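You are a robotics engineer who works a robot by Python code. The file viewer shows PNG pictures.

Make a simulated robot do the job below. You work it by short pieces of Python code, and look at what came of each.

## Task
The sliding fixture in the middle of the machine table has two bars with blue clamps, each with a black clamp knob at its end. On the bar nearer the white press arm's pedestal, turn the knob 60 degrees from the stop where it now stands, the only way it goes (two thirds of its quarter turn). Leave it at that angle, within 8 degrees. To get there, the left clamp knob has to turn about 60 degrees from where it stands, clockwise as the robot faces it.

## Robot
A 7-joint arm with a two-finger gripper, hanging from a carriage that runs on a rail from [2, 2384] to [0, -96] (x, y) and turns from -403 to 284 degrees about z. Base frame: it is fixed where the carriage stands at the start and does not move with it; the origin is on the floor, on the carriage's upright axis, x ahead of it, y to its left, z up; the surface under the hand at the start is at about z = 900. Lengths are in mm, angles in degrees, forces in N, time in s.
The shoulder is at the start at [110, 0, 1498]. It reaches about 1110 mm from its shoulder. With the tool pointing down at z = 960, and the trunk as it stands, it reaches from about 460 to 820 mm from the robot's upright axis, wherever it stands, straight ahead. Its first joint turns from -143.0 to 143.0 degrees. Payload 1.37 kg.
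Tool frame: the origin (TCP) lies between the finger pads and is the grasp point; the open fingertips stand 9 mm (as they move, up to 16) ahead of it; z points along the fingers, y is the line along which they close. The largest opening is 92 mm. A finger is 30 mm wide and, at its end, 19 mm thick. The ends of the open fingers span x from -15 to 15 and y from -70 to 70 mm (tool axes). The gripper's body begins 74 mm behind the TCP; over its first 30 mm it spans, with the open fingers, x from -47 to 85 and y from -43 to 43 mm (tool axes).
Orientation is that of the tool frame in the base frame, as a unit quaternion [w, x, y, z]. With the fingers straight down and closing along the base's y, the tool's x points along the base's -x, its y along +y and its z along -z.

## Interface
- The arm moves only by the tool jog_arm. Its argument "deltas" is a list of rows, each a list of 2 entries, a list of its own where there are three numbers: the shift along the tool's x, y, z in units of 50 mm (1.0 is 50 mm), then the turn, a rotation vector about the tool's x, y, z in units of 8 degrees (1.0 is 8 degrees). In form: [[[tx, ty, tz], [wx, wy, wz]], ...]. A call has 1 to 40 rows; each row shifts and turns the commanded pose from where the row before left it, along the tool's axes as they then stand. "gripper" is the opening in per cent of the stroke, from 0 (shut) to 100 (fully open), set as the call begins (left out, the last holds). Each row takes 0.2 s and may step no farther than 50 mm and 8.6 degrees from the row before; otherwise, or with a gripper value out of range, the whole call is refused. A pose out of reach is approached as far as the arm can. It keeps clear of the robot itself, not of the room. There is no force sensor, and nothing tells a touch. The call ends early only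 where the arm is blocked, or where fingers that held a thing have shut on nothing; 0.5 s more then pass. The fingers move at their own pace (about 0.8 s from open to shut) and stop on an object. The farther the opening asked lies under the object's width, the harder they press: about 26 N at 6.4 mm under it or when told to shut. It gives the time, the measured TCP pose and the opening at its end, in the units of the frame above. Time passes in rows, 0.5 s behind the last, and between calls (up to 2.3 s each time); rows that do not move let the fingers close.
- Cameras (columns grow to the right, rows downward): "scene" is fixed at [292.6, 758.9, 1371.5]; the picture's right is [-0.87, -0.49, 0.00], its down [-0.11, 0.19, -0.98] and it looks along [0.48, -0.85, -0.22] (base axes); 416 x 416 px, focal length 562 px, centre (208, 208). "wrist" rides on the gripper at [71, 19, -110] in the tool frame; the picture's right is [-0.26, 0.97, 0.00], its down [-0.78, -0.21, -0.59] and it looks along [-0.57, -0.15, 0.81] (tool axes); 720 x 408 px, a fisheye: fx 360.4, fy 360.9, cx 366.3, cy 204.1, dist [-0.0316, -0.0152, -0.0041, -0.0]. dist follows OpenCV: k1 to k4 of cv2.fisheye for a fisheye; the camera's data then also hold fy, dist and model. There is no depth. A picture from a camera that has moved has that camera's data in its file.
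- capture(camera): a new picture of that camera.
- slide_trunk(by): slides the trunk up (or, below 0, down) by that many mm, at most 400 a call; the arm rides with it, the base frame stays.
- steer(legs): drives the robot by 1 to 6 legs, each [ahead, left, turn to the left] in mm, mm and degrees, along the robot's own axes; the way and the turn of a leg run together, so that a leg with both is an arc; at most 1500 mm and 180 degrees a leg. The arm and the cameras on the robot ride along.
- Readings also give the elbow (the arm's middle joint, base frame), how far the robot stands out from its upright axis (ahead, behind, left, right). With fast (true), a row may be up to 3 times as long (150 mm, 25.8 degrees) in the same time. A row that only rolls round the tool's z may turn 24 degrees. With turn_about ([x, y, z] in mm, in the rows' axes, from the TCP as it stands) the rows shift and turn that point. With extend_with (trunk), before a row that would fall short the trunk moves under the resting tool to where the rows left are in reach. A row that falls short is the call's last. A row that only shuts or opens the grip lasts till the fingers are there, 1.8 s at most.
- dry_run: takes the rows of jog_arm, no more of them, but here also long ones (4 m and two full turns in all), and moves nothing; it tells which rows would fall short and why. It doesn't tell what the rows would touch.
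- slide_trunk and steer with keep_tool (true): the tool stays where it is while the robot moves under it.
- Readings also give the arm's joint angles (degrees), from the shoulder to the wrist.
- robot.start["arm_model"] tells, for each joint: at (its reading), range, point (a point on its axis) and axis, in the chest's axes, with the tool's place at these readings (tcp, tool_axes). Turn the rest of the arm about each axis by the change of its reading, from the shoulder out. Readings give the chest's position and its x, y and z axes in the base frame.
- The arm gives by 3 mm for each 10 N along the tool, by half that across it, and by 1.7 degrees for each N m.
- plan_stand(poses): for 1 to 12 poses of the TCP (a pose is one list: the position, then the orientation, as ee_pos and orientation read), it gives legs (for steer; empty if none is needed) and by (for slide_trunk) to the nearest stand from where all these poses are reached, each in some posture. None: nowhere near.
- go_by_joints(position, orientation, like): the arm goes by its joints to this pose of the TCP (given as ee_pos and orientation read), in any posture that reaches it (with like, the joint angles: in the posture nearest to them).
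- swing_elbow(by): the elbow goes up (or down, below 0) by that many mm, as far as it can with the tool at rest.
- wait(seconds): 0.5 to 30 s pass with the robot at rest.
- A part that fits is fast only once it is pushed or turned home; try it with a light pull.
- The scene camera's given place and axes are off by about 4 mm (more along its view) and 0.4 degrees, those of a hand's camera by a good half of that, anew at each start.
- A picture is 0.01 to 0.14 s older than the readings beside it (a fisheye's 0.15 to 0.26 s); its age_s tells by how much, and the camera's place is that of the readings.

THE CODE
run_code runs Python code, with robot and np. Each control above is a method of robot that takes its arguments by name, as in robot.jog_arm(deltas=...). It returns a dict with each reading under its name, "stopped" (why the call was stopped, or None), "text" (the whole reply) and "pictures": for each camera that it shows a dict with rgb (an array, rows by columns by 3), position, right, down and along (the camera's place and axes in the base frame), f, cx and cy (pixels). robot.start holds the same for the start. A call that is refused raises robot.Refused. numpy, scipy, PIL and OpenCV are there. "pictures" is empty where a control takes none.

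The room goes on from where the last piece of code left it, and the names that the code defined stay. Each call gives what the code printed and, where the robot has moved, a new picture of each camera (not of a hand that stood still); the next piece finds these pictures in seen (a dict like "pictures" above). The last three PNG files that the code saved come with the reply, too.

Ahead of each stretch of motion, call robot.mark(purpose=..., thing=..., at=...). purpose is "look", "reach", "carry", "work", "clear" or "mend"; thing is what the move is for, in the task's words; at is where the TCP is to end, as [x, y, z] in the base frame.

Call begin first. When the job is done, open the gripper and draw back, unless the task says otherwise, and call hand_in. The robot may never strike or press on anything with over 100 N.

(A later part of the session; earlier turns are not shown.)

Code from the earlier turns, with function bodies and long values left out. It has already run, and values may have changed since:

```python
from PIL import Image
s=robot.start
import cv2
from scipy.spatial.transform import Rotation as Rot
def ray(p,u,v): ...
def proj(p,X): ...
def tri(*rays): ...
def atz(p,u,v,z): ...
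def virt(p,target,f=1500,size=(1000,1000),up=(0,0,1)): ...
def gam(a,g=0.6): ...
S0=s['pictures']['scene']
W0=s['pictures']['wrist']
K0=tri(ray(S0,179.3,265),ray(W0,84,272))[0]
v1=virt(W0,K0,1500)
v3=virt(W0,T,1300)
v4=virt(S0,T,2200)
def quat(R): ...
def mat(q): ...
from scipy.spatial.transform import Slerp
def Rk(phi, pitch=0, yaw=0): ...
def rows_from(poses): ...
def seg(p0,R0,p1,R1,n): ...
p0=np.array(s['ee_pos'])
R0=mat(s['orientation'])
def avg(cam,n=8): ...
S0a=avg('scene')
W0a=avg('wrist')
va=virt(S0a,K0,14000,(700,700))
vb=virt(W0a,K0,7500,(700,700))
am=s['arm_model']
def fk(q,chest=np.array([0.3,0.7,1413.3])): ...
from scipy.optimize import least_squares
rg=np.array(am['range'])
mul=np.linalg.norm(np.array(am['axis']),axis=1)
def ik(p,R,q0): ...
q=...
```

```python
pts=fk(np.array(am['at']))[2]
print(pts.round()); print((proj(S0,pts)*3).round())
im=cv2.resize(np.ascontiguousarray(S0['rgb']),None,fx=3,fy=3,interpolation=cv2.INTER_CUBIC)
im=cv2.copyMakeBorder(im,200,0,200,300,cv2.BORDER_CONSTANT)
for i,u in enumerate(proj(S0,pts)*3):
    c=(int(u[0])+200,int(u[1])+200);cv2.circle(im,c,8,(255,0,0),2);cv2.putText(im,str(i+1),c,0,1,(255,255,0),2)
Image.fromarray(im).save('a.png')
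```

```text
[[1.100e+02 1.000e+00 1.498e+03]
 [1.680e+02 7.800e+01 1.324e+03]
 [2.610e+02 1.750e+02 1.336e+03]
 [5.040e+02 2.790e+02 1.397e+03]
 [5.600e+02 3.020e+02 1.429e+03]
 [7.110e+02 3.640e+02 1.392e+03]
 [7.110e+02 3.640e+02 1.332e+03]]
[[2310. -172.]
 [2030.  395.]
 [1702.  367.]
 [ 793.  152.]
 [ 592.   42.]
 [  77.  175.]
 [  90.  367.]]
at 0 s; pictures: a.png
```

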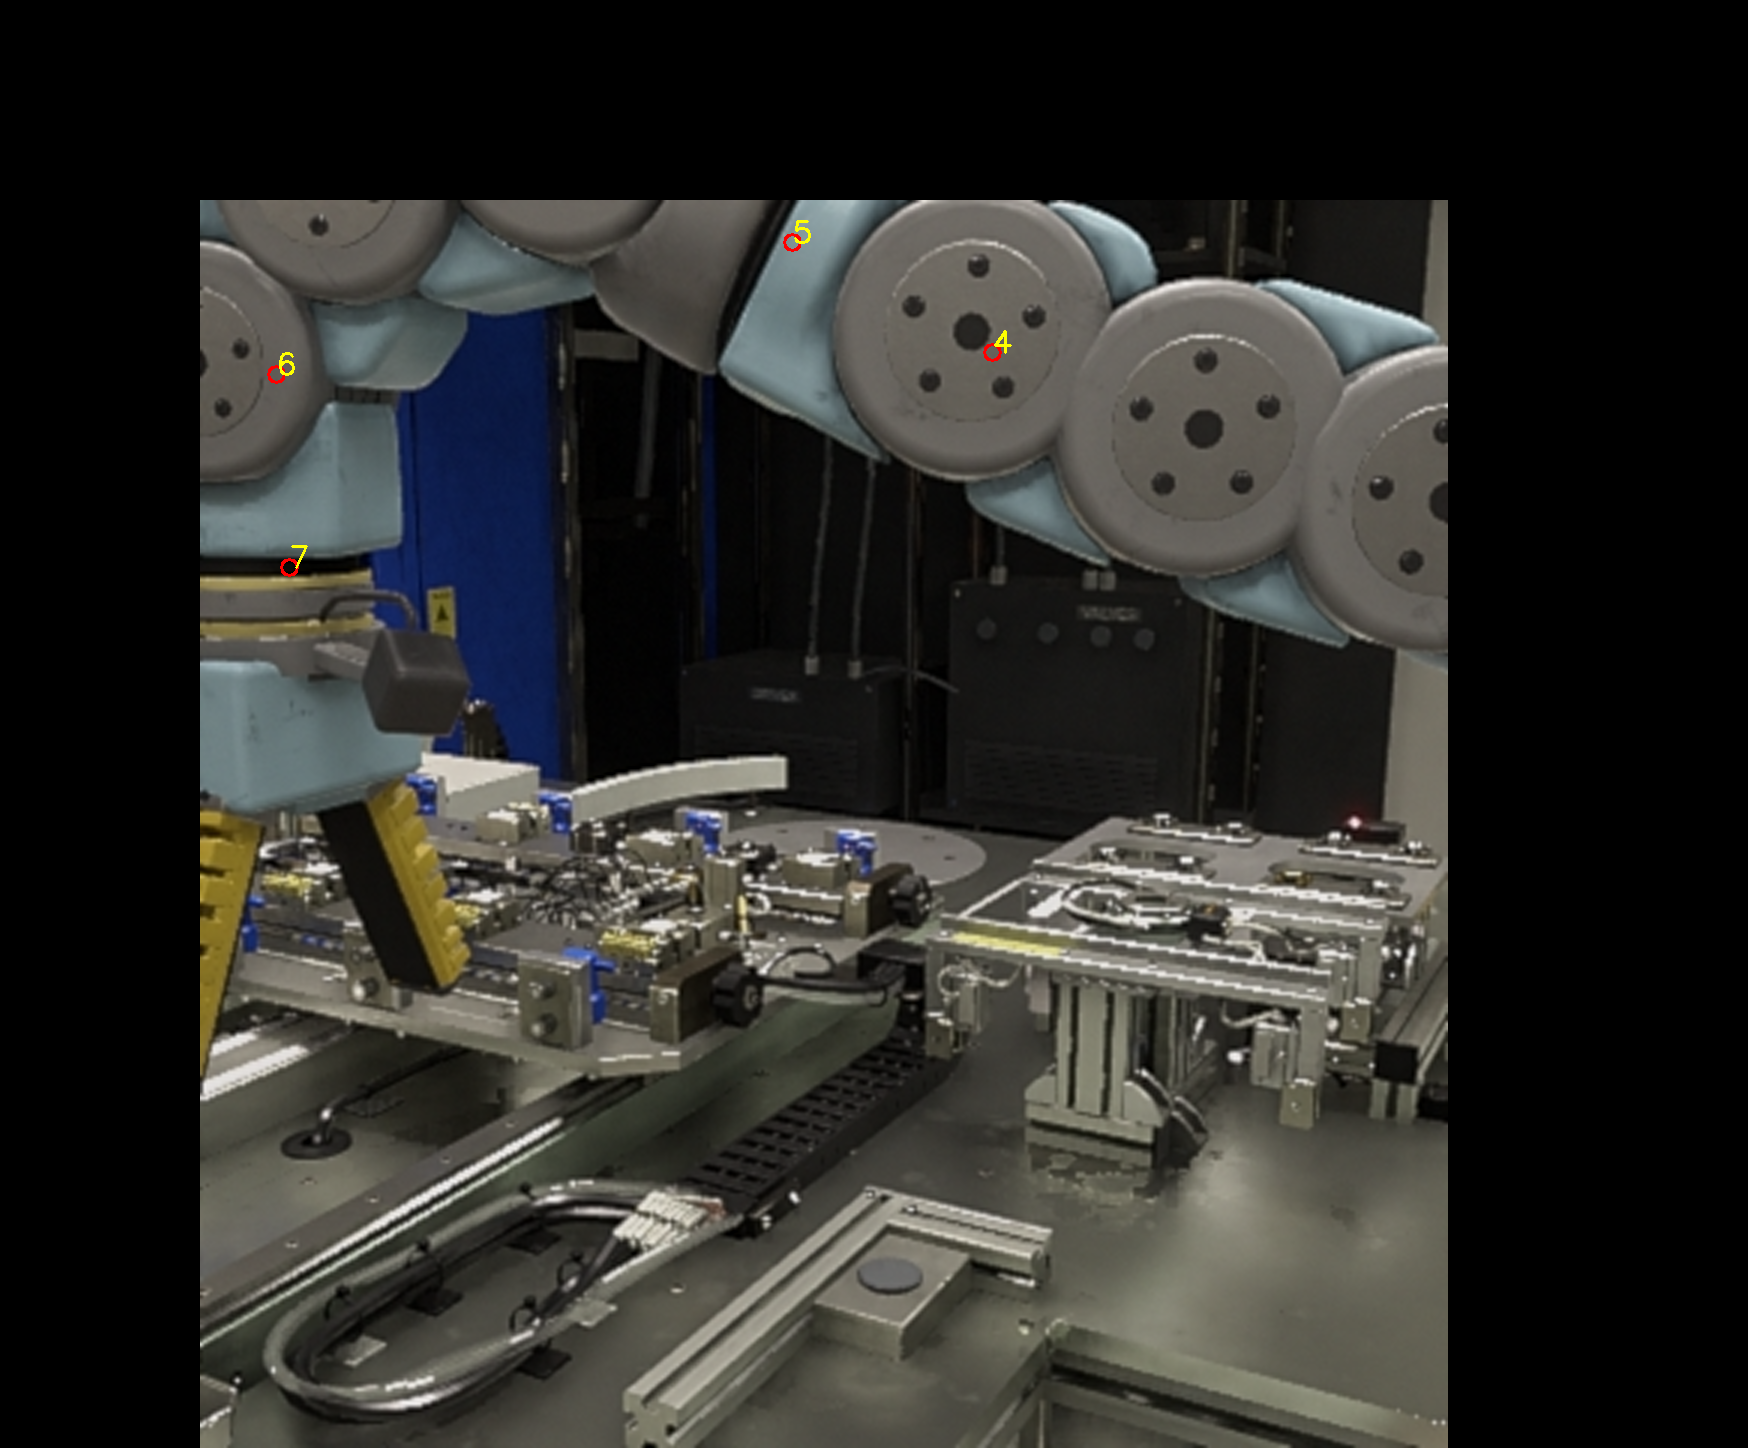

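```python
L=68.2
def rx(a,ax): 
    c,sn=np.cos(np.radians(a)),np.sin(np.radians(a))
    if ax==0:return np.array([[1,0,0],[0,c,-sn],[0,sn,c]])
    if ax==1:return np.array([[c,0,sn],[0,1,0],[-sn,0,c]])
    return np.array([[c,-sn,0],[sn,c,0],[0,0,1]])
Roff=np.eye(3)
def fk(q,chest=np.array([0.3,0.7,1413.3])):
    p=np.array([110.,0,85])+chest;R=rx(-q[0],2);pts=[]
    dn=np.array([0,0,-1.])
    p=p+R@dn*85
    for i in range(3): pts.append(p);R=R@rx(-q[1],1);p=p+R@dn*L
    for i in range(2): pts.append(p);R=R@rx(-q[2],0);p=p+R@dn*L
    for i in range(4): pts.append(p);R=R@rx(-q[3],1);p=p+R@dn*L
    pts.append(p);R=R@rx(-q[4],2);p=p+R@dn*60.9
    for i in range(3):
        pts.append(p);R=R@rx(-q[5],1);p=p+R@dn*(L if i<2 else 60)
    pts.append(p);R=R@rx(-q[6],2);p=p+R@dn*153
    return p,R@Roff,np.array(pts)
a,B,pts=fk(np.array(am['at']),np.zeros(3));print(a,am['tcp']);Roff=B.T@np.array(am['tool_axes']).T;print(Roff.round(3));Roff=Roff.round()
def ik(p,R,q0,chest=np.array([0.3,0.7,1413.3])):
    q0=np.clip(q0,rg[:,0]+1e-3,rg[:,1]-1e-3)
    def f(q):
        a,B,_=fk(q,chest);return np.r_[a-p,5*np.degrees(Rot.from_matrix(B.T@R).as_rotvec()),0.1*(q-q0)]
    r=least_squares(f,q0,bounds=(rg[:,0],rg[:,1]));return r.x,np.linalg.norm(r.fun[:6])
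np.set_printoptions(suppress=True,linewidth=200)
def sim(P,q=None,chest=np.array([0.3,0.7,1413.3]),every=1):
    q=np.array(am['at']) if q is None else np.array(q)
    for i,(p,R) in enumerate(P):
        q,e=ik(p,R,q,chest);pts=fk(q,chest)[2]
        if i%every==0 or i==len(P)-1: print(np.round(p),q.round(),round(e,1),'elb',pts[8].round(),'w',pts[10].round(),pts[11].round(),pts[12].round())
    return q
q=sim(seg(p0,R0,[760,-88,1036],Rk(20),16)+seg([760,-88,1036],Rk(20),[825,-88,1036],Rk(20),3)[1:])
print(fk(q)[2].round())
```

```text
[ 710.84249718  363.60385786 -234.59902501] [710.7, 363.5, -234.4]
[[-1. -0.  0.]
 [-0.  1.  0.]
 [-0.  0. -1.]]
[ 711.  363. 1179.] [-55.  32.  16.   6.  -3. -39.  22.] 0.0 elb [ 503.  279. 1400.] w [ 609.  322. 1459.] [ 671.  347. 1445.] [ 711.  363. 1392.]
[ 714.  335. 1170.] [-66.  30.  26.   8.   6. -39.  21.] 0.1 elb [ 484.  253. 1370.] w [ 590.  280. 1438.] [ 655.  300. 1430.] [ 700.  316. 1381.]
[ 717.  307. 1161.] [-77.  29.  36.   7.  12. -36.  21.] 0.1 elb [ 461.  228. 1362.] w [ 574.  241. 1424.] [ 640.  255. 1415.] [ 687.  271. 1369.]
[ 720.  278. 1152.] [-61.  20.  36.  16.  51. -39.  45.] 1.8 elb [ 484.  125. 1290.] w [ 567.  162. 1381.] [ 626.  196. 1389.] [ 674.  228. 1352.]
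[ 723.  250. 1143.] [-50.  17.  36.  20.  65. -37.  58.] 0.1 elb [ 484.   56. 1264.] w [ 558.  107. 1357.] [ 612.  148. 1367.] [ 658.  186. 1335.]
[ 726.  222. 1134.] [-40.  14.  36.  23.  73. -34.  68.] 0.1 elb [ 474.    1. 1245.] w [ 545.   63. 1333.] [ 596.  107. 1344.] [ 643.  148. 1315.]
[ 729.  194. 1125.] [-32.  12.  36.  25.  76. -31.  75.] 0.0 elb [ 458.  -44. 1226.] w [ 530.   25. 1308.] [ 580.   71. 1319.] [ 628.  112. 1293.]
[ 732.  166. 1116.] [-25.  10.  36.  27.  76. -27.  81.] 0.0 elb [ 437.  -80. 1208.] w [ 512.   -6. 1282.] [ 563.   39. 1292.] [ 613.   79. 1270.]
[ 736.  138. 1107.] [-20.   9.  36.  28.  75. -24.  87.] 0.0 elb [ 414. -110. 1190.] w [ 494.  -33. 1256.] [ 546.   10. 1264.] [ 598.   50. 1245.]
[ 739.  109. 1098.] [-15.   7.  36.  29.  71. -21.  93.] 0.0 elb [ 390. -132. 1171.] w [ 476.  -55. 1228.] [ 530.  -14. 1235.] [ 585.   23. 1218.]
[ 742.   81. 1089.] [-12.   5.  36.  29.  66. -17.  99.] 0.1 elb [ 366. -148. 1152.] w [ 460.  -73. 1200.] [ 516.  -35. 1205.] [ 573.   -1. 1191.]
[ 745.   53. 1081.] [-10.   4.  35.  29.  59. -14. 106.] 0.1 elb [ 345. -158. 1130.] w [ 445.  -87. 1170.] [ 503.  -52. 1175.] [ 563.  -21. 1164.]
[ 748.   25. 1072.] [ -8.   3.  32.  29.  49. -13. 111.] 0.1 elb [ 327. -159. 1098.] w [ 432.  -96. 1137.] [ 493.  -65. 1144.] [ 555.  -39. 1137.]
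[ 751.   -3. 1063.] [ -5.   2.  27.  28.  39. -11. 114.] 0.1 elb [ 311. -151. 1062.] w [ 422. -100. 1103.] [ 485.  -75. 1113.] [ 550.  -55. 1110.]
[ 754.  -32. 1054.] [ -3.   2.  21.  28.  30.  -9. 115.] 0.1 elb [ 298. -134. 1028.] w [ 415.  -99. 1071.] [ 480.  -82. 1083.] [ 546.  -68. 1084.]
[ 757.  -60. 1045.] [  0.   2.  16.  27.  24.  -8. 114.] 0.1 elb [ 290. -113. 1001.] w [ 411.  -95. 1042.] [ 478.  -86. 1055.] [ 545.  -79. 1059.]
[ 760.  -88. 1036.] [  4.   2.  11.  25.  19.  -5. 113.] 0.0 elb [288. -91. 981.] w [ 412.  -89. 1017.] [ 479.  -88. 1030.] [ 547.  -88. 1036.]
[ 782.  -88. 1036.] [  2.   3.  11.  24.  19.  -5. 113.] 0.0 elb [309. -90. 985.] w [ 434.  -89. 1018.] [ 501.  -88. 1030.] [ 569.  -88. 1036.]
[ 803.  -88. 1036.] [ -0.   4.  11.  23.  20.  -4. 113.] 0.0 elb [329. -90. 991.] w [ 455.  -89. 1020.] [ 522.  -88. 1031.] [ 590.  -88. 1036.]
[ 825.  -88. 1036.] [ -3.   5.  12.  21.  21.  -4. 112.] 0.0 elb [350. -90. 998.] w [ 476.  -89. 1023.] [ 544.  -88. 1032.] [ 612.  -88. 1036.]
[[ 110.    1. 1413.]
 [ 117.    1. 1345.]
 [ 129.    2. 1278.]
 [ 148.    2. 1213.]
 [ 166.  -11. 1149.]
 [ 184.  -38. 1089.]
 [ 225.  -62. 1040.]
 [ 283.  -80. 1008.]
 [ 350.  -90.  998.]
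 [ 417.  -89. 1011.]
 [ 476.  -89. 1023.]
 [ 544.  -88. 1032.]
 [ 612.  -88. 1036.]
 [ 672.  -88. 1036.]]
at 0 s; pictures: none, as the robot has not moved
```

```python
for dz in (120,180,230):
    ch=np.array([0.3,0.7,1413.3+dz]);print('dz',dz)
    q=np.array(am['at'])
    for k in range(1,7): q,e=ik(p0,R0,q,np.array([0.3,0.7,1413.3+dz*k/6]))
    qs=q.copy();print(qs.round(),e)
    q=sim(seg(p0,R0,[760,-88,1036],Rk(20),16)+seg([760,-88,1036],Rk(20),[825,-88,1036],Rk(20),2)[1:],q,ch,2)
    print(fk(q,ch)[2].round().tolist())
    qp,e=ik(np.array([760,-88,1036]),Rk(20),np.array([10,5,0,10,-20,10,130.]),ch);print('planar',qp.round(),e,fk(qp,ch)[2].round().tolist())
```

```text
dz 120
[-56.  28.  17.   5.   4. -35.  23.] 0.0019719180109792882
[ 711.  363. 1179.] [-56.  28.  17.   5.   4. -35.  23.] 0.0 elb [ 501.  275. 1434.] w [ 615.  323. 1470.] [ 675.  348. 1447.] [ 711.  363. 1392.]
[ 717.  307. 1161.] [-76.  22.  36.   8.  32. -33.  27.] 0.4 elb [ 463.  201. 1387.] w [ 580.  231. 1432.] [ 644.  251. 1417.] [ 687.  271. 1369.]
[ 723.  250. 1143.] [-53.  12.  36.  18.  66. -31.  57.] 0.1 elb [ 465.   47. 1314.] w [ 559.  110. 1376.] [ 614.  151. 1373.] [ 658.  186. 1335.]
[ 729.  194. 1125.] [-39.   7.  36.  22.  72. -25.  71.] 0.0 elb [ 433.  -42. 1279.] w [ 527.   32. 1328.] [ 580.   74. 1325.] [ 628.  112. 1293.]
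[ 736.  138. 1107.] [-30.   4.  36.  24.  70. -18.  82.] 0.0 elb [ 390. -100. 1246.] w [ 491.  -25. 1276.] [ 546.   14. 1270.] [ 598.   50. 1244.]
[ 742.   81. 1089.] [-26.   1.  35.  24.  61. -11.  94.] 0.1 elb [ 348. -132. 1211.] w [ 457.  -65. 1220.] [ 516.  -31. 1212.] [ 574.   -1. 1191.]
[ 748.   25. 1072.] [-19.   0.  27.  23.  44.  -7. 101.] 0.1 elb [ 309. -133. 1149.] w [ 429.  -86. 1155.] [ 492.  -62. 1150.] [ 555.  -39. 1137.]
[ 754.  -32. 1054.] [-13.   1.  18.  21.  37.  -2. 100.] 0.0 elb [ 285. -113. 1100.] w [ 412.  -91. 1096.] [ 479.  -79. 1091.] [ 546.  -68. 1084.]
[ 760.  -88. 1036.] [-11.   2.  14.  18.  38.   4. 101.] 0.0 elb [ 285.  -94. 1074.] w [ 411.  -90. 1049.] [ 479.  -89. 1040.] [ 547.  -88. 1036.]
[ 825.  -88. 1036.] [-25.   5.  19.  12.  33.   6. 115.] 0.2 elb [ 356.  -82. 1101.] w [ 478.  -86. 1059.] [ 544.  -87. 1044.] [ 612.  -88. 1036.]
[[110.0, 1.0, 1533.0], [116.0, 3.0, 1465.0], [128.0, 9.0, 1398.0], [145.0, 17.0, 1333.0], [170.0, 4.0, 1271.0], [202.0, -27.0, 1219.0], [244.0, -53.0, 1173.0], [296.0, -71.0, 1132.0], [356.0, -82.0, 1101.0], [420.0, -84.0, 1078.0], [478.0, -86.0, 1059.0], [544.0, -87.0, 1044.0], [612.0, -88.0, 1036.0], [672.0, -88.0, 1036.0]]
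planar [  0.   3.   8.  18. -15.   3. 140.] 0.11450359043058225 [[110.0, 1.0, 1533.0], [113.0, 1.0, 1465.0], [119.0, 1.0, 1397.0], [128.0, 1.0, 1330.0], [137.0, -9.0, 1263.0], [146.0, -28.0, 1198.0], [176.0, -46.0, 1139.0], [223.0, -61.0, 1092.0], [284.0, -72.0, 1063.0], [351.0, -77.0, 1054.0], [411.0, -82.0, 1045.0], [479.0, -86.0, 1039.0], [547.0, -88.0, 1036.0], [607.0, -88.0, 1036.0]]
dz 180
[-54.  27.  16.   4.   5. -32.  23.] 0.016679905949968796
[ 711.  363. 1179.] [-54.  27.  16.   4.   5. -32.  23.] 0.0 elb [ 504.  273. 1463.] w [ 621.  324. 1479.] [ 678.  348. 1449.] [ 711.  363. 1392.]
[ 717.  307. 1161.] [-77.  30.  35.  -3.   8. -24.  14.] 0.1 elb [ 469.  234. 1486.] w [ 595.  248. 1463.] [ 651.  259. 1425.] [ 687.  271. 1369.]
[ 723.  250. 1143.] [-62.  37.  36. -12.   0. -12.   9.] 26.8 elb [ 511.  152. 1516.] w [ 612.  165. 1437.] [ 655.  177. 1386.] [ 687.  193. 1327.]
[ 729.  194. 1125.] [-47.  37.  36. -17.  45.  -7. -36.] 43.9 elb [ 525.   65. 1486.] w [ 598.   76. 1380.] [ 634.   89. 1323.] [ 667.  110. 1268.]
[ 736.  138. 1107.] [-42.  34.  36. -17.  79. -11. -61.] 57.3 elb [ 521.   16. 1445.] w [ 581.    8. 1332.] [ 617.   17. 1275.] [ 656.   38. 1222.]
[ 742.   81. 1089.] [-41.  29.  36. -17. 107. -19. -70.] 53.4 elb [ 496.  -10. 1382.] w [ 535.  -37. 1262.] [ 570.  -36. 1203.] [ 616.  -19. 1156.]
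[ 748.   25. 1072.] [-47.  25.  36. -17. 132. -24. -64.] 31.4 elb [ 464.   -2. 1327.] w [ 485.  -47. 1208.] [ 521.  -55. 1150.] [ 574.  -48. 1109.]
[ 754.  -32. 1054.] [-55.  21.  35. -17. 155. -27. -52.] 0.1 elb [ 437.   16. 1288.] w [ 452.  -43. 1174.] [ 488.  -63. 1120.] [ 546.  -68. 1084.]
[ 760.  -88. 1036.] [-24.  22.  21. -17. 164. -30. -54.] 10.3 elb [ 460.  -38. 1252.] w [ 458.  -75. 1128.] [ 491.  -91. 1071.] [ 550.  -99. 1037.]
[ 825.  -88. 1036.] [  4.  23.   5. -15. 164. -27. -64.] 10.0 elb [ 492.  -78. 1253.] w [ 511.  -91. 1126.] [ 550.  -96. 1071.] [ 611.  -98. 1039.]
[[110.0, 1.0, 1593.0], [137.0, -1.0, 1530.0], [185.0, -4.0, 1483.0], [249.0, -9.0, 1458.0], [311.0, -19.0, 1433.0], [372.0, -37.0, 1408.0], [425.0, -53.0, 1368.0], [466.0, -67.0, 1315.0], [492.0, -78.0, 1253.0], [502.0, -85.0, 1186.0], [511.0, -91.0, 1126.0], [550.0, -96.0, 1071.0], [611.0, -98.0, 1039.0], [671.0, -96.0, 1039.0]]
planar [  6.   4.   3.  14. -20.   8. 135.] 0.04998342304718767 [[110.0, 1.0, 1593.0], [115.0, 0.0, 1525.0], [125.0, -1.0, 1458.0], [140.0, -3.0, 1391.0], [155.0, -8.0, 1325.0], [168.0, -18.0, 1259.0], [198.0, -30.0, 1198.0], [241.0, -42.0, 1147.0], [296.0, -54.0, 1108.0], [358.0, -66.0, 1083.0], [414.0, -76.0, 1061.0], [479.0, -84.0, 1044.0], [547.0, -88.0, 1036.0], [607.0, -88.0, 1036.0]]
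dz 230
[-49.  27.  12.   2.   4. -29.  25.] 0.08041677279269552
[ 711.  363. 1179.] [-49.  27.  12.   2.   4. -29.  25.] 0.0 elb [ 511.  270. 1491.] w [ 628.  324. 1486.] [ 681.  349. 1451.] [ 711.  363. 1392.]
[ 717.  307. 1161.] [-39.  16.  13.  16.  23. -35.  40.] 0.0 elb [ 484.  155. 1371.] w [ 588.  209. 1426.] [ 646.  243. 1415.] [ 687.  271. 1369.]
[ 723.  250. 1143.] [-28.  11.  12.  21.  30. -32.  49.] 0.0 elb [ 450.   72. 1313.] w [ 552.  120. 1376.] [ 611.  154. 1373.] [ 658.  186. 1335.]
[ 729.  194. 1125.] [-19.   8.  11.  23.  33. -27.  55.] 0.0 elb [ 404.   11. 1267.] w [ 513.   52. 1324.] [ 575.   81. 1324.] [ 628.  112. 1293.]
[ 736.  138. 1107.] [-12.   5.  10.  23.  37. -20.  56.] 0.0 elb [ 357.  -28. 1230.] w [ 476.    0. 1270.] [ 541.   23. 1269.] [ 598.   50. 1245.]
[ 742.   81. 1089.] [ -7.   3.   9.  22.  45. -13.  53.] 0.0 elb [ 318.  -51. 1201.] w [ 445.  -36. 1217.] [ 512.  -22. 1211.] [ 573.   -1. 1191.]
[ 748.   25. 1072.] [-2.  3.  7. 19. 69. -8. 33.] 0.3 elb [ 295.  -56. 1176.] w [ 424.  -58. 1165.] [ 490.  -52. 1154.] [ 555.  -39. 1137.]
[ 754.  -32. 1054.] [ 24.   4.  -6.  15.  97. -10. -15.] 0.4 elb [ 298.  -23. 1160.] w [ 415.  -59. 1118.] [ 479.  -69. 1099.] [ 546.  -68. 1085.]
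[ 760.  -88. 1036.] [ 45.   6. -12.   7. 123. -14. -50.] 0.3 elb [ 325.  -41. 1163.] w [ 421.  -71. 1082.] [ 481.  -82. 1052.] [ 547.  -88. 1036.]
[ 825.  -88. 1036.] [ 16.  15.  -2.  -3. 164. -19. -64.] 2.7 elb [ 423.  -70. 1212.] w [ 493.  -81. 1103.] [ 546.  -85. 1061.] [ 611.  -88. 1039.]
[[110.0, 1.0, 1643.0], [127.0, -4.0, 1577.0], [159.0, -14.0, 1518.0], [205.0, -27.0, 1469.0], [251.0, -38.0, 1420.0], [298.0, -47.0, 1371.0], [342.0, -55.0, 1320.0], [384.0, -63.0, 1267.0], [423.0, -70.0, 1212.0], [460.0, -76.0, 1154.0], [493.0, -81.0, 1103.0], [546.0, -85.0, 1061.0], [611.0, -88.0, 1039.0], [671.0, -88.0, 1038.0]]
planar [ 11.   6.   1.   9. -20.  13. 128.] 0.020923398340529645 [[110.0, 1.0, 1643.0], [118.0, -1.0, 1576.0], [133.0, -4.0, 1509.0], [155.0, -8.0, 1445.0], [177.0, -14.0, 1380.0], [199.0, -21.0, 1316.0], [230.0, -29.0, 1256.0], [270.0, -39.0, 1202.0], [317.0, -51.0, 1154.0], [371.0, -63.0, 1114.0], [419.0, -75.0, 1078.0], [480.0, -83.0, 1050.0], [547.0, -88.0, 1036.0], [607.0, -88.0, 1036.0]]
at 0 s; pictures: none, as the robot has not moved
```

```python
print('curved end',tri(ray(v1,392,90),ray(S0,585/3,557/3)))
print('white box',tri(ray(v1,93,115),ray(S0,338/3,566/3)))
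print('brown plate',atz(W0,905/2.5,718/2.5,930),atz(W0,1135/2.5,675/2.5,930))
ch=np.array([0.3,0.7,1613.3])
q=np.array(am['at'])
for k in range(1,7): q,e=ik(p0,R0,q,np.array([0.3,0.7,1413.3+200*k/6]))
qs=q.copy()
def camat(p,R):
    c=dict(W0);Rs=R0
    c['position']=p+R@Rs.T@(W0['position']-p0)
    for k in('right','down','along'):c[k]=R@Rs.T@W0[k]
    return c
pw=np.array([755,-75,1055.]);Rw=Rk(30,5)
qt,e=ik(pw,Rw,np.array([10,5,0,13,-20,10,135.]),ch);print(qs.round(),qt.round(),e)
for t in np.linspace(0,1,11):
    a,B,pts=fk(qs+(qt-qs)*t,ch);c=camat(a,B)
    print(round(t,1),a.round(),B[:,2].round(2),proj(c,[1050,350,1000]).round(),proj(c,[1050,350,1200]).round(),proj(c,K0).round())
va=virt(S0a,tri(ray(v1,93,115),ray(S0,338/3,566/3))[0],3000,(1200,700));Image.fromarray(gam(va['rgb'],0.8)).save('a.png')
```

```text
curved end (array([1178.4, -737.6, 1046.1]), [3.2, 3.2])
white box (array([1107.3, -245. , 1127.6]), [0.8, 0.8])
brown plate [1040.2  267.7  930. ] [1042.2  408.5  930. ]
[-53.  27.  15.   3.   4. -31.  24.] [  0.   3.   6.  16. -15.   4. 147.] 0.1239275728410543
0.0 [ 711.  363. 1179.] [ 0.  0. -1.] [421. 319.] [436. 457.] [ 85. 272.]
0.1 [ 775.  305. 1143.] [ 0.18 -0.02 -0.98] [507. 234.] [559. 396.] [115. 284.]
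0.2 [ 825.  244. 1114.] [ 0.35 -0.05 -0.94] [570. 128.] [673. 308.] [137. 302.]
0.3 [ 862.  184. 1091.] [ 0.5  -0.08 -0.86] [600.   9.] [754. 191.] [158. 328.]
0.4 [ 884.  128. 1073.] [ 0.62 -0.09 -0.78] [ 584. -104.] [772.  64.] [187. 360.]
0.5 [ 891.   76. 1059.] [ 0.73 -0.1  -0.67] [ 524. -184.] [722. -46.] [229. 389.]
0.6 [ 886.   31. 1049.] [ 0.82 -0.09 -0.57] [ 437. -223.] [ 632. -125.] [285. 399.]
0.7 [ 868.   -7. 1043.] [ 0.89 -0.07 -0.45] [ 342. -230.] [ 531. -183.] [346. 371.]
0.8 [ 839.  -37. 1042.] [ 0.94 -0.05 -0.33] [ 252. -212.] [ 424. -222.] [388. 293.]
0.9 [ 801.  -60. 1046.] [ 0.98 -0.03 -0.21] [ 176. -168.] [ 316. -229.] [390. 197.]
1.0 [ 755.  -75. 1055.] [ 1.   -0.   -0.09] [ 123. -101.] [ 223. -195.] [364. 141.]
at 0 s; pictures: a.png
```

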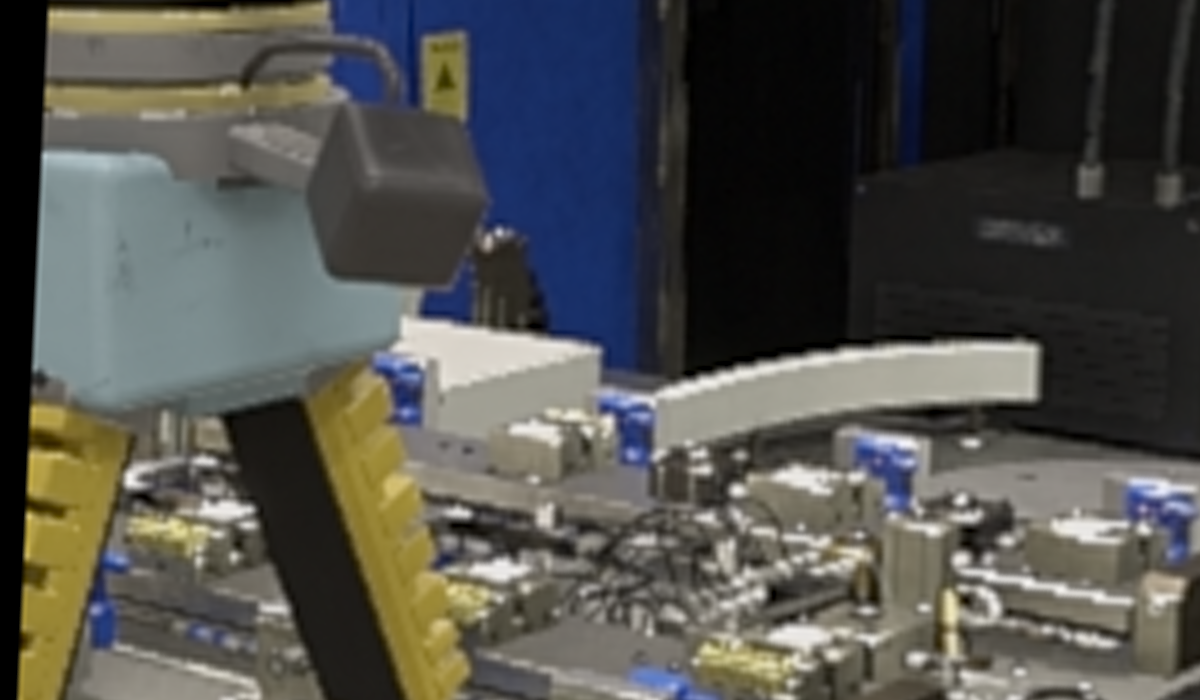

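```python
robot.mark(purpose="reach",thing="left clamp knob",at=[825,-88,1036])
r=robot.slide_trunk(by=200,keep_tool=True);print(r['text'])
p1=np.array(r['ee_pos']);R1=mat(r['orientation']);q1=np.array(r['joint angles']);ch=np.array(r['chest position'])
print(fk(q1,ch)[0])
```

```text
time_s: 3.4
ee_pos: [710.7, 363.3, 1178.3]
orientation: [-0.001, -0.001, 1.0, 0.0]
grip_width: 91.8
joint angles: [-52.9, 27.3, 14.7, 2.5, 4.1, -31.0, 23.9]
elbow: [506.8, 274.1, 1474.5]
trunk travel left (down, up): [-530.0, 51.0]
robot x, y, heading: [-1.6, 1.7, -0.1]
stands out: [777.0, 140.0, 435.0, 110.0]
chest position: [0.3, 0.5, 1610.2]
chest axes: [[1.0, 0.0, 0.0], [0.0, 1.0, 0.0], [0.0, 0.0, 1.0]]
[ 710.3820234   365.32989081 1178.43833891]
at 3 s; pictures: scene, wrist
```

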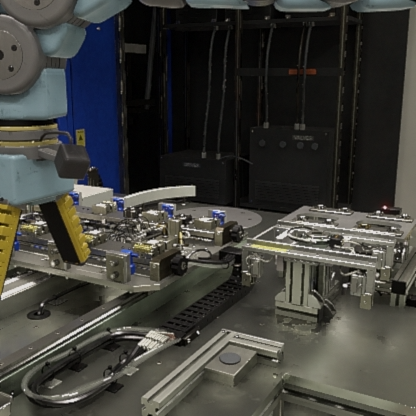

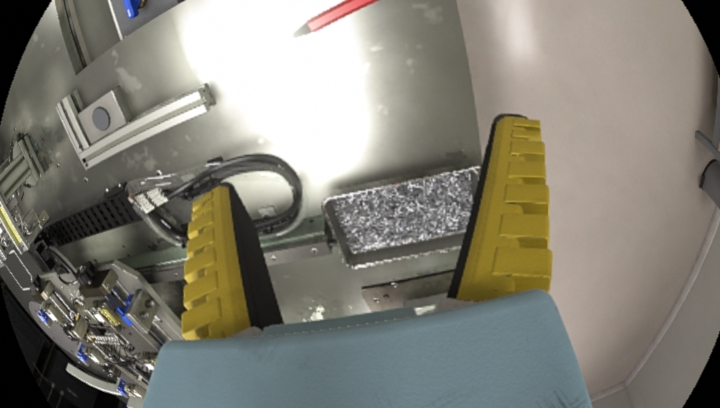

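```python
Rdn=np.diag([-1.,1,-1])
pw=np.array([765,-82,1044.]);phi0=30
def way(t):
    p=p1+(pw-p1)*t
    yaw=31*(1-t);pitch=90*t;roll=31*(1-t)+(90+phi0)*t
    return p,rx(yaw,2)@rx(-pitch,1)@Rdn@rx(roll,2)
print(np.abs(way(1)[1]-Rk(phi0)).max(),np.abs(way(0)[1]-R1).max())
N=20
P=[(p1,R1)]+[way(t) for t in np.linspace(0,1,N+1)[1:]]
rows=rows_from(P);print(np.round([[np.linalg.norm(a)*50,np.linalg.norm(b)*8] for a,b in rows],1).max(0))
sim(P,q1,ch,2)
for i,(a,B) in enumerate(P):
    c=camat(a,B);print(i,a.round(),proj(c,[1100,340,1000]).round(),proj(c,[1100,340,1250]).round(),proj(c,[1100,-100,1250]).round(),proj(c,K0).round())
print(robot.dry_run(deltas=rows)['text'])
```

```text
1.6653345369377348e-16 0.00199999600000801
[23.4  7.6]
[ 711.  363. 1178.] [-53.  27.  15.   3.   4. -31.  24.] 0.0 elb [ 506.  273. 1475.] w [ 624.  325. 1482.] [ 679.  349. 1450.] [ 711.  363. 1391.]
[ 716.  319. 1165.] [-75.  28.  31.  -1.   8. -25.  23.] 0.1 elb [ 467.  254. 1480.] w [ 593.  280. 1467.] [ 650.  293. 1432.] [ 687.  303. 1375.]
[ 722.  274. 1151.] [-69.  37.  36. -11. -19. -13.  33.] 5.4 elb [ 489.  202. 1537.] w [ 591.  227. 1462.] [ 635.  239. 1412.] [ 667.  249. 1353.]
[ 727.  230. 1138.] [-62.  37.  36. -14. -19.  -7.  40.] 30.2 elb [ 504.  162. 1520.] w [ 592.  183. 1428.] [ 633.  194. 1374.] [ 666.  205. 1316.]
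[ 732.  185. 1125.] [-55.  37.  36. -17.   1.  -1.  26.] 43.6 elb [ 514.  117. 1503.] w [ 585.  136. 1397.] [ 621.  147. 1340.] [ 656.  158. 1283.]
[ 738.  141. 1111.] [-52.  35.  36. -17. 117.  -5. -78.] 60.0 elb [ 513.   89. 1467.] w [ 575.   93. 1354.] [ 612.  100. 1297.] [ 652.  109. 1243.]
[ 743.   96. 1098.] [-52.  31.  36. -17. 132. -12. -76.] 63.1 elb [ 497.   70. 1414.] w [ 545.   56. 1294.] [ 581.   56. 1237.] [ 626.   62. 1186.]
[ 749.   52. 1084.] [-55.  26.  36. -17. 145. -18. -65.] 49.2 elb [ 471.   61. 1362.] w [ 504.   28. 1242.] [ 540.   20. 1184.] [ 592.   21. 1139.]
[ 754.    7. 1071.] [-59.  23.  36. -17. 156. -22. -52.] 22.2 elb [ 446.   55. 1326.] w [ 471.    7. 1209.] [ 508.  -10. 1154.] [ 563.  -15. 1114.]
[ 760.  -37. 1057.] [-53.  21.  33. -17. 164. -25. -43.] 3.2 elb [ 443.   32. 1299.] w [ 458.  -22. 1182.] [ 494.  -42. 1128.] [ 551.  -51. 1092.]
[ 765.  -82. 1044.] [-16.  22.  17. -17. 164. -31. -47.] 11.2 elb [ 467.  -48. 1263.] w [ 463.  -76. 1137.] [ 496.  -88. 1079.] [ 555.  -94. 1045.]
0 [ 711.  363. 1178.] [420. 339.] [434. 500.] [157. 471.] [ 85. 272.]
1 [ 713.  341. 1172.] [453. 315.] [488. 476.] [203. 486.] [104. 295.]
2 [ 716.  319. 1165.] [483. 287.] [538. 446.] [251. 494.] [126. 315.]
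3 [ 719.  297. 1158.] [508. 255.] [583. 409.] [299. 496.] [150. 332.]
4 [ 722.  274. 1151.] [529. 220.] [622. 366.] [346. 491.] [175. 346.]
5 [ 724.  252. 1145.] [544. 182.] [655. 317.] [393. 481.] [202. 357.]
6 [ 727.  230. 1138.] [553. 142.] [680. 265.] [438. 464.] [229. 364.]
7 [ 730.  207. 1131.] [555. 100.] [697. 209.] [480. 441.] [257. 367.]
8 [ 732.  185. 1125.] [550.  58.] [704. 151.] [518. 413.] [284. 367.]
9 [ 735.  163. 1118.] [538.  18.] [703.  93.] [552. 381.] [310. 363.]
10 [ 738.  141. 1111.] [520. -21.] [692.  36.] [581. 343.] [334. 356.]
11 [ 741.  118. 1104.] [494. -56.] [671. -18.] [604. 303.] [356. 346.]
12 [ 743.   96. 1098.] [462. -86.] [642. -68.] [620. 259.] [376. 332.]
13 [ 746.   74. 1091.] [ 426. -110.] [ 604. -112.] [629. 213.] [392. 315.]
14 [ 749.   52. 1084.] [ 385. -128.] [ 561. -148.] [631. 167.] [405. 296.]
15 [ 751.   29. 1078.] [ 341. -139.] [ 512. -177.] [625. 122.] [413. 273.]
16 [ 754.    7. 1071.] [ 297. -142.] [ 461. -197.] [612.  78.] [416. 249.]
17 [ 757.  -15. 1064.] [ 252. -139.] [ 408. -209.] [591.  38.] [413. 222.]
18 [ 760.  -37. 1057.] [ 209. -129.] [ 355. -213.] [564.   2.] [404. 194.]
19 [ 762.  -60. 1051.] [ 168. -113.] [ 303. -210.] [532. -28.] [386. 165.]
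20 [ 765.  -82. 1044.] [130. -92.] [ 254. -200.] [495. -52.] [361. 136.]
every row is in reach
at 3 s; pictures: scene, wrist
```

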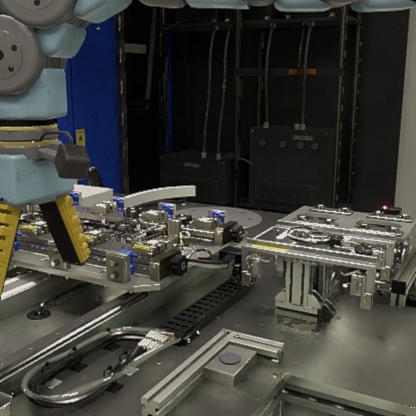

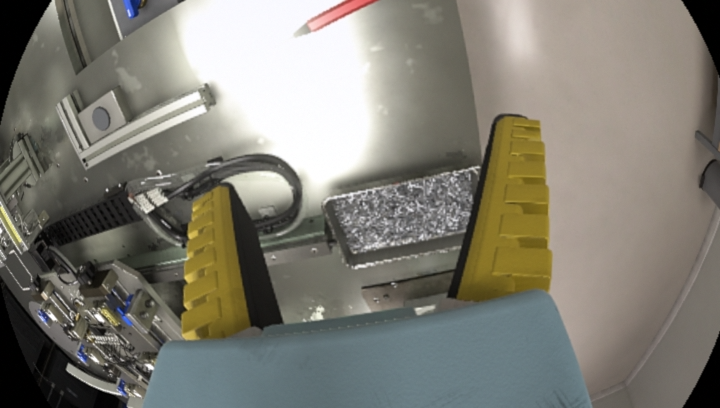

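```python
robot.mark(purpose="reach",thing="left clamp knob",at=[825,-88,1036])
r=robot.jog_arm(deltas=rows[:8],gripper=70);print(r['text'])
cmd=P[8]
W1=avg('wrist',4);S1=avg('scene',6)
Image.fromarray(gam(W1['rgb'],0.85)).resize((1800,1020),Image.LANCZOS).save('a.png')
Image.fromarray(gam(S1['rgb'],0.85)).resize((1248,1248),Image.LANCZOS).save('b.png')
```

```text
time_s: 6.4
ee_pos: [731.9, 186.5, 1126.8]
orientation: [0.229, 0.388, 0.868, 0.211]
grip_width: 65.3
joint angles: [-43.3, 5.8, 30.6, 22.3, 46.4, -24.6, 90.8]
elbow: [417.7, -5.8, 1302.3]
joints allow a turn about the tool's z of: [130.0, -260.0]
trunk travel left (down, up): [-530.0, 51.0]
robot x, y, heading: [-1.6, 1.8, -0.1]
stands out: [777.0, 140.0, 254.0, 119.0]
chest position: [-0.7, -0.1, 1613.3]
chest axes: [[1.0, 0.0006, 0.0002], [-0.0006, 1.0, 0.0002], [-0.0002, -0.0002, 1.0]]
at 6 s; pictures: scene, wrist, a.png, b.png
```

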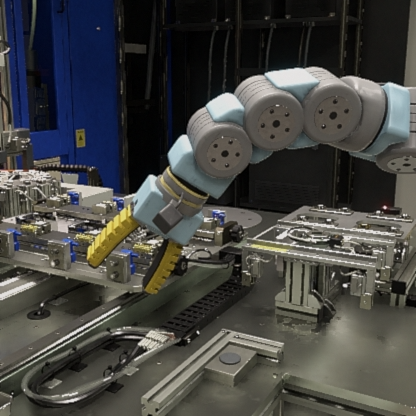

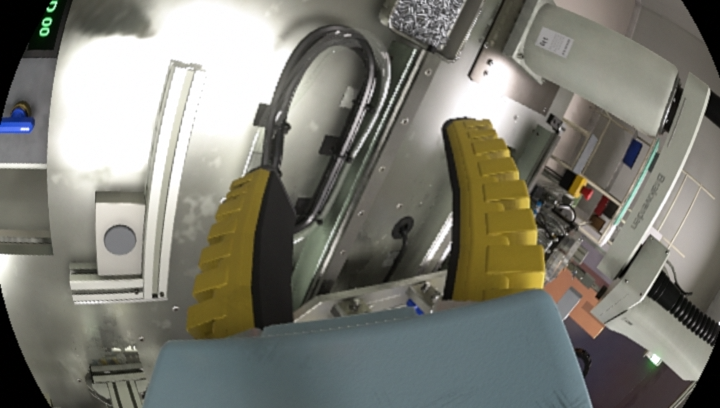

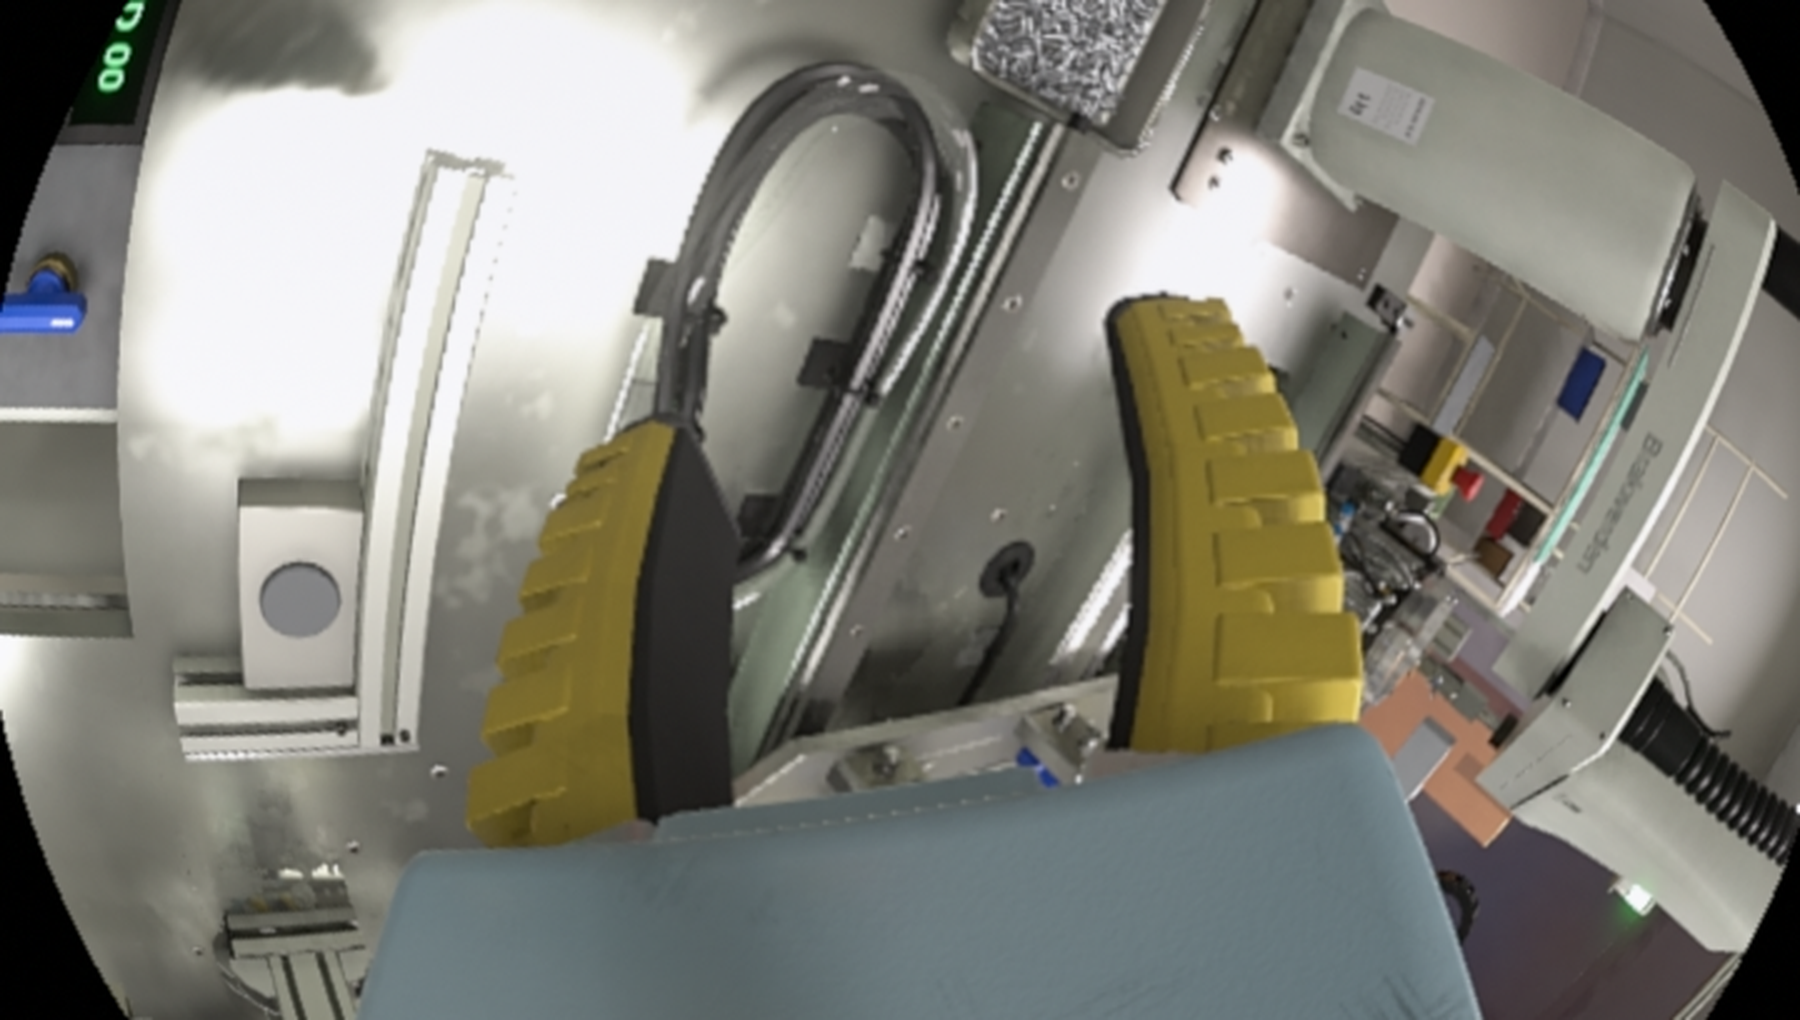

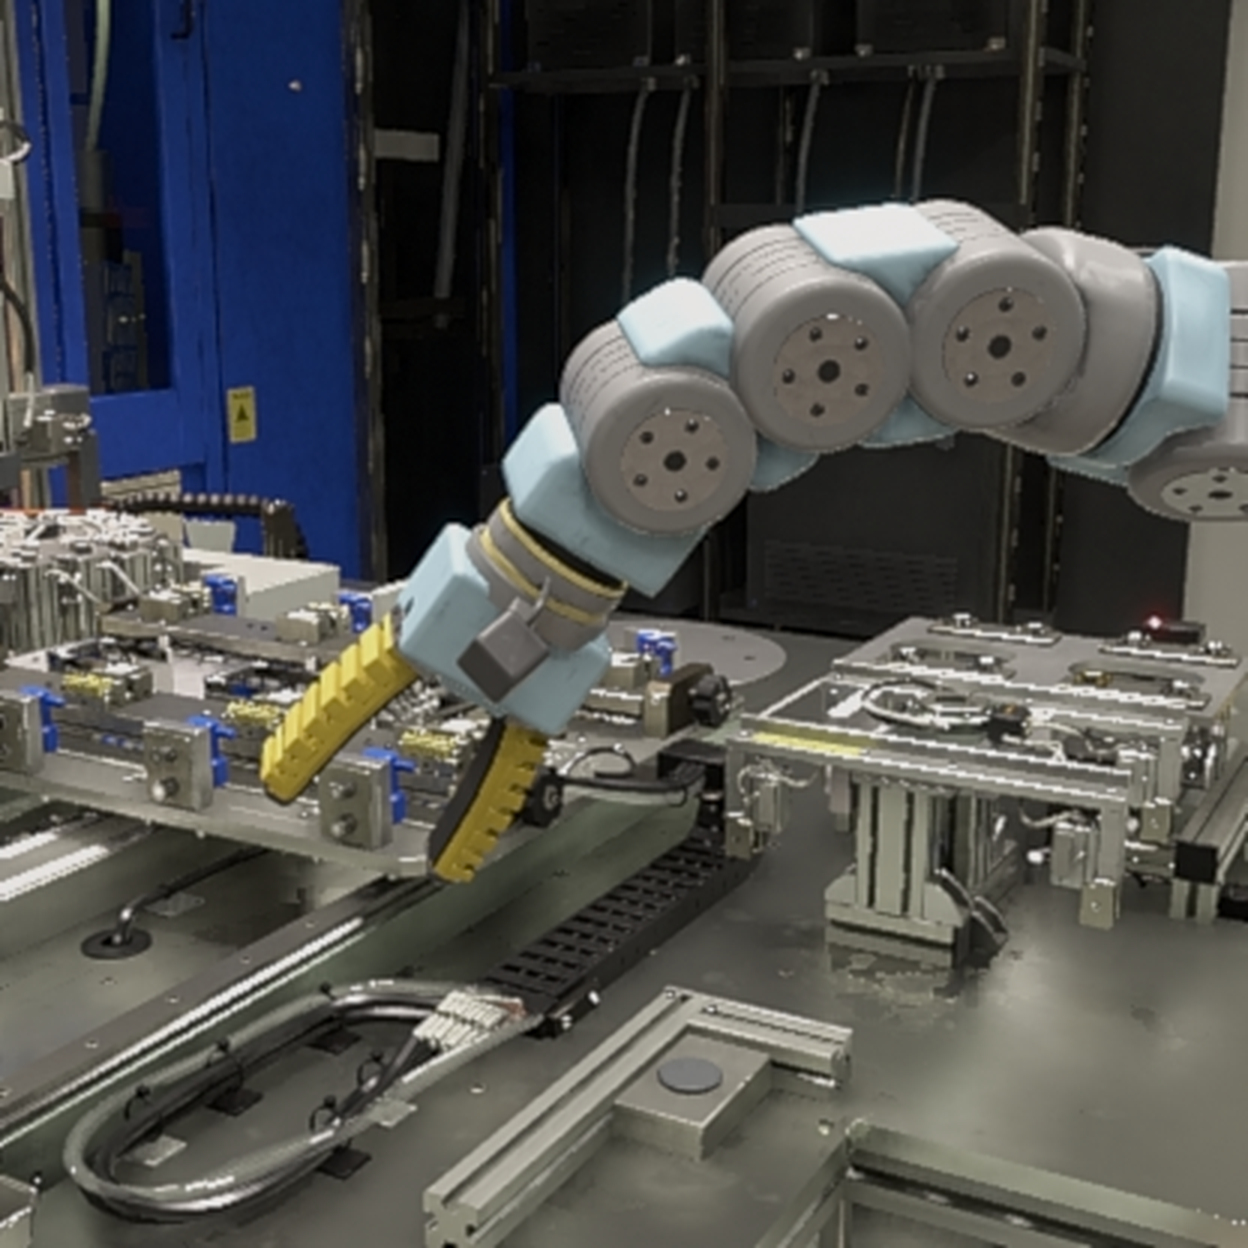

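```python
print('pedestal',atz(W1,1320/2.5,100/2.5,980))
q2=np.array(r['joint angles']);ch=np.array(r['chest position'])
def way2(t,phi):
    u=(t-0.4)/0.6
    p=p1+(pw-p1)*t
    yaw=31*(1-t);pitch=90*t;roll=(31*0.6+120*0.4)*(1-u)+(90+phi)*u
    return p,rx(yaw,2)@rx(-pitch,1)@Rdn@rx(roll,2)
for phi in (10,30):
    P2=[way2(t,phi) for t in np.linspace(0.4,1,13)]
    Pall=P2+seg(pw,Rk(phi),[825,-88,1036],Rk(phi),2)[1:]+seg([825,-88,1036],Rk(phi),[825,-88,1036],Rk(phi+60),4)[1:]
    sim(Pall,q2,ch,2);print(robot.dry_run(deltas=rows_from(Pall))['text'])
```

```text
pedestal [1062.8  344.   980. ]
[ 732.  185. 1125.] [-43.   6.  31.  22.  47. -25.  90.] 0.0 elb [ 417.   -7. 1303.] w [ 508.   76. 1340.] [ 563.  116. 1332.] [ 614.  145. 1297.]
[ 738.  141. 1111.] [-40.   3.  31.  23.  42. -20. 102.] 0.0 elb [ 387.  -49. 1281.] w [ 483.   35. 1303.] [ 538.   73. 1293.] [ 593.  100. 1262.]
[ 743.   96. 1098.] [-36.   1.  29.  23.  31. -15. 113.] 0.1 elb [ 357.  -77. 1252.] w [ 459.    2. 1261.] [ 517.   35. 1250.] [ 575.   59. 1223.]
[ 749.   52. 1084.] [-30.   0.  24.  22.  15. -11. 121.] 0.1 elb [ 324.  -87. 1212.] w [ 437.  -24. 1213.] [ 499.    2. 1202.] [ 561.   21. 1181.]
[ 754.    7. 1071.] [-20.   1.  16.  21.   1.  -6. 123.] 0.1 elb [ 297.  -76. 1169.] w [ 421.  -41. 1162.] [ 487.  -26. 1152.] [ 553.  -15. 1137.]
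[ 760.  -37. 1057.] [ -8.   3.   9.  17.  -5.   1. 118.] 0.0 elb [ 289.  -59. 1141.] w [ 415.  -55. 1115.] [ 482.  -52. 1102.] [ 550.  -49. 1091.]
[ 765.  -82. 1044.] [ -2.   5.   6.  12.  -4.   9. 116.] 0.0 elb [ 304.  -58. 1130.] w [ 420.  -74. 1074.] [ 485.  -79. 1054.] [ 552.  -82. 1044.]
[ 825.  -88. 1036.] [ -3.  10.   6.   5.  -6.  13. 116.] 0.0 elb [ 385.  -54. 1159.] w [ 484.  -76. 1080.] [ 546.  -84. 1051.] [ 612.  -88. 1036.]
[ 825.  -88. 1036.] [ -2.  10.   6.   5.  -6.  13. 145.] 0.1 elb [ 385.  -54. 1159.] w [ 484.  -76. 1080.] [ 546.  -84. 1051.] [ 612.  -88. 1036.]
[ 825.  -88. 1036.] [ 26.  11.  -6.   4. -30.  13. 172.] 1.6 elb [ 386.  -59. 1161.] w [ 485.  -77. 1080.] [ 546.  -84. 1050.] [ 613.  -87. 1035.]
every row is in reach
[ 732.  185. 1125.] [-43.   6.  31.  22.  47. -25.  90.] 0.0 elb [ 417.   -7. 1303.] w [ 508.   76. 1340.] [ 563.  116. 1332.] [ 614.  145. 1297.]
[ 738.  141. 1111.] [-39.   3.  31.  23.  41. -20. 105.] 0.0 elb [ 387.  -48. 1279.] w [ 482.   35. 1302.] [ 538.   73. 1293.] [ 593.  100. 1262.]
[ 743.   96. 1098.] [-34.   1.  28.  23.  30. -16. 118.] 0.1 elb [ 355.  -74. 1247.] w [ 458.    2. 1259.] [ 517.   36. 1249.] [ 575.   59. 1223.]
[ 749.   52. 1084.] [-27.   1.  22.  23.  15. -11. 127.] 0.1 elb [ 322.  -82. 1205.] w [ 436.  -22. 1210.] [ 499.    3. 1201.] [ 561.   21. 1181.]
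[ 754.    7. 1071.] [-18.   1.  15.  21.   4.  -6. 130.] 0.1 elb [ 296.  -70. 1166.] w [ 421.  -39. 1161.] [ 487.  -25. 1152.] [ 553.  -15. 1137.]
[ 760.  -37. 1057.] [ -9.   3.  10.  17.   2.   1. 129.] 0.0 elb [ 289.  -60. 1142.] w [ 415.  -55. 1115.] [ 482.  -52. 1103.] [ 550.  -49. 1091.]
[ 765.  -82. 1044.] [ -6.   5.   8.  12.   4.   9. 133.] 0.0 elb [ 305.  -62. 1132.] w [ 420.  -75. 1075.] [ 485.  -80. 1054.] [ 552.  -82. 1044.]
[ 825.  -88. 1036.] [ -9.  11.   9.   4.  -1.  14. 136.] 0.0 elb [ 388.  -51. 1163.] w [ 485.  -75. 1082.] [ 546.  -84. 1052.] [ 612.  -88. 1036.]
[ 825.  -88. 1036.] [ -8.  10.   8.   4.  -2.  14. 166.] 0.1 elb [ 387.  -52. 1162.] w [ 485.  -75. 1081.] [ 546.  -84. 1051.] [ 612.  -88. 1036.]
[ 825.  -88. 1036.] [ 44.  17. -15.  -7. -23.  20. 172.] 4.1 elb [ 430. -108. 1217.] w [ 494.  -94. 1106.] [ 546.  -88. 1063.] [ 610.  -86. 1039.]
every row is in reach
at 6 s; pictures: scene, wrist
```

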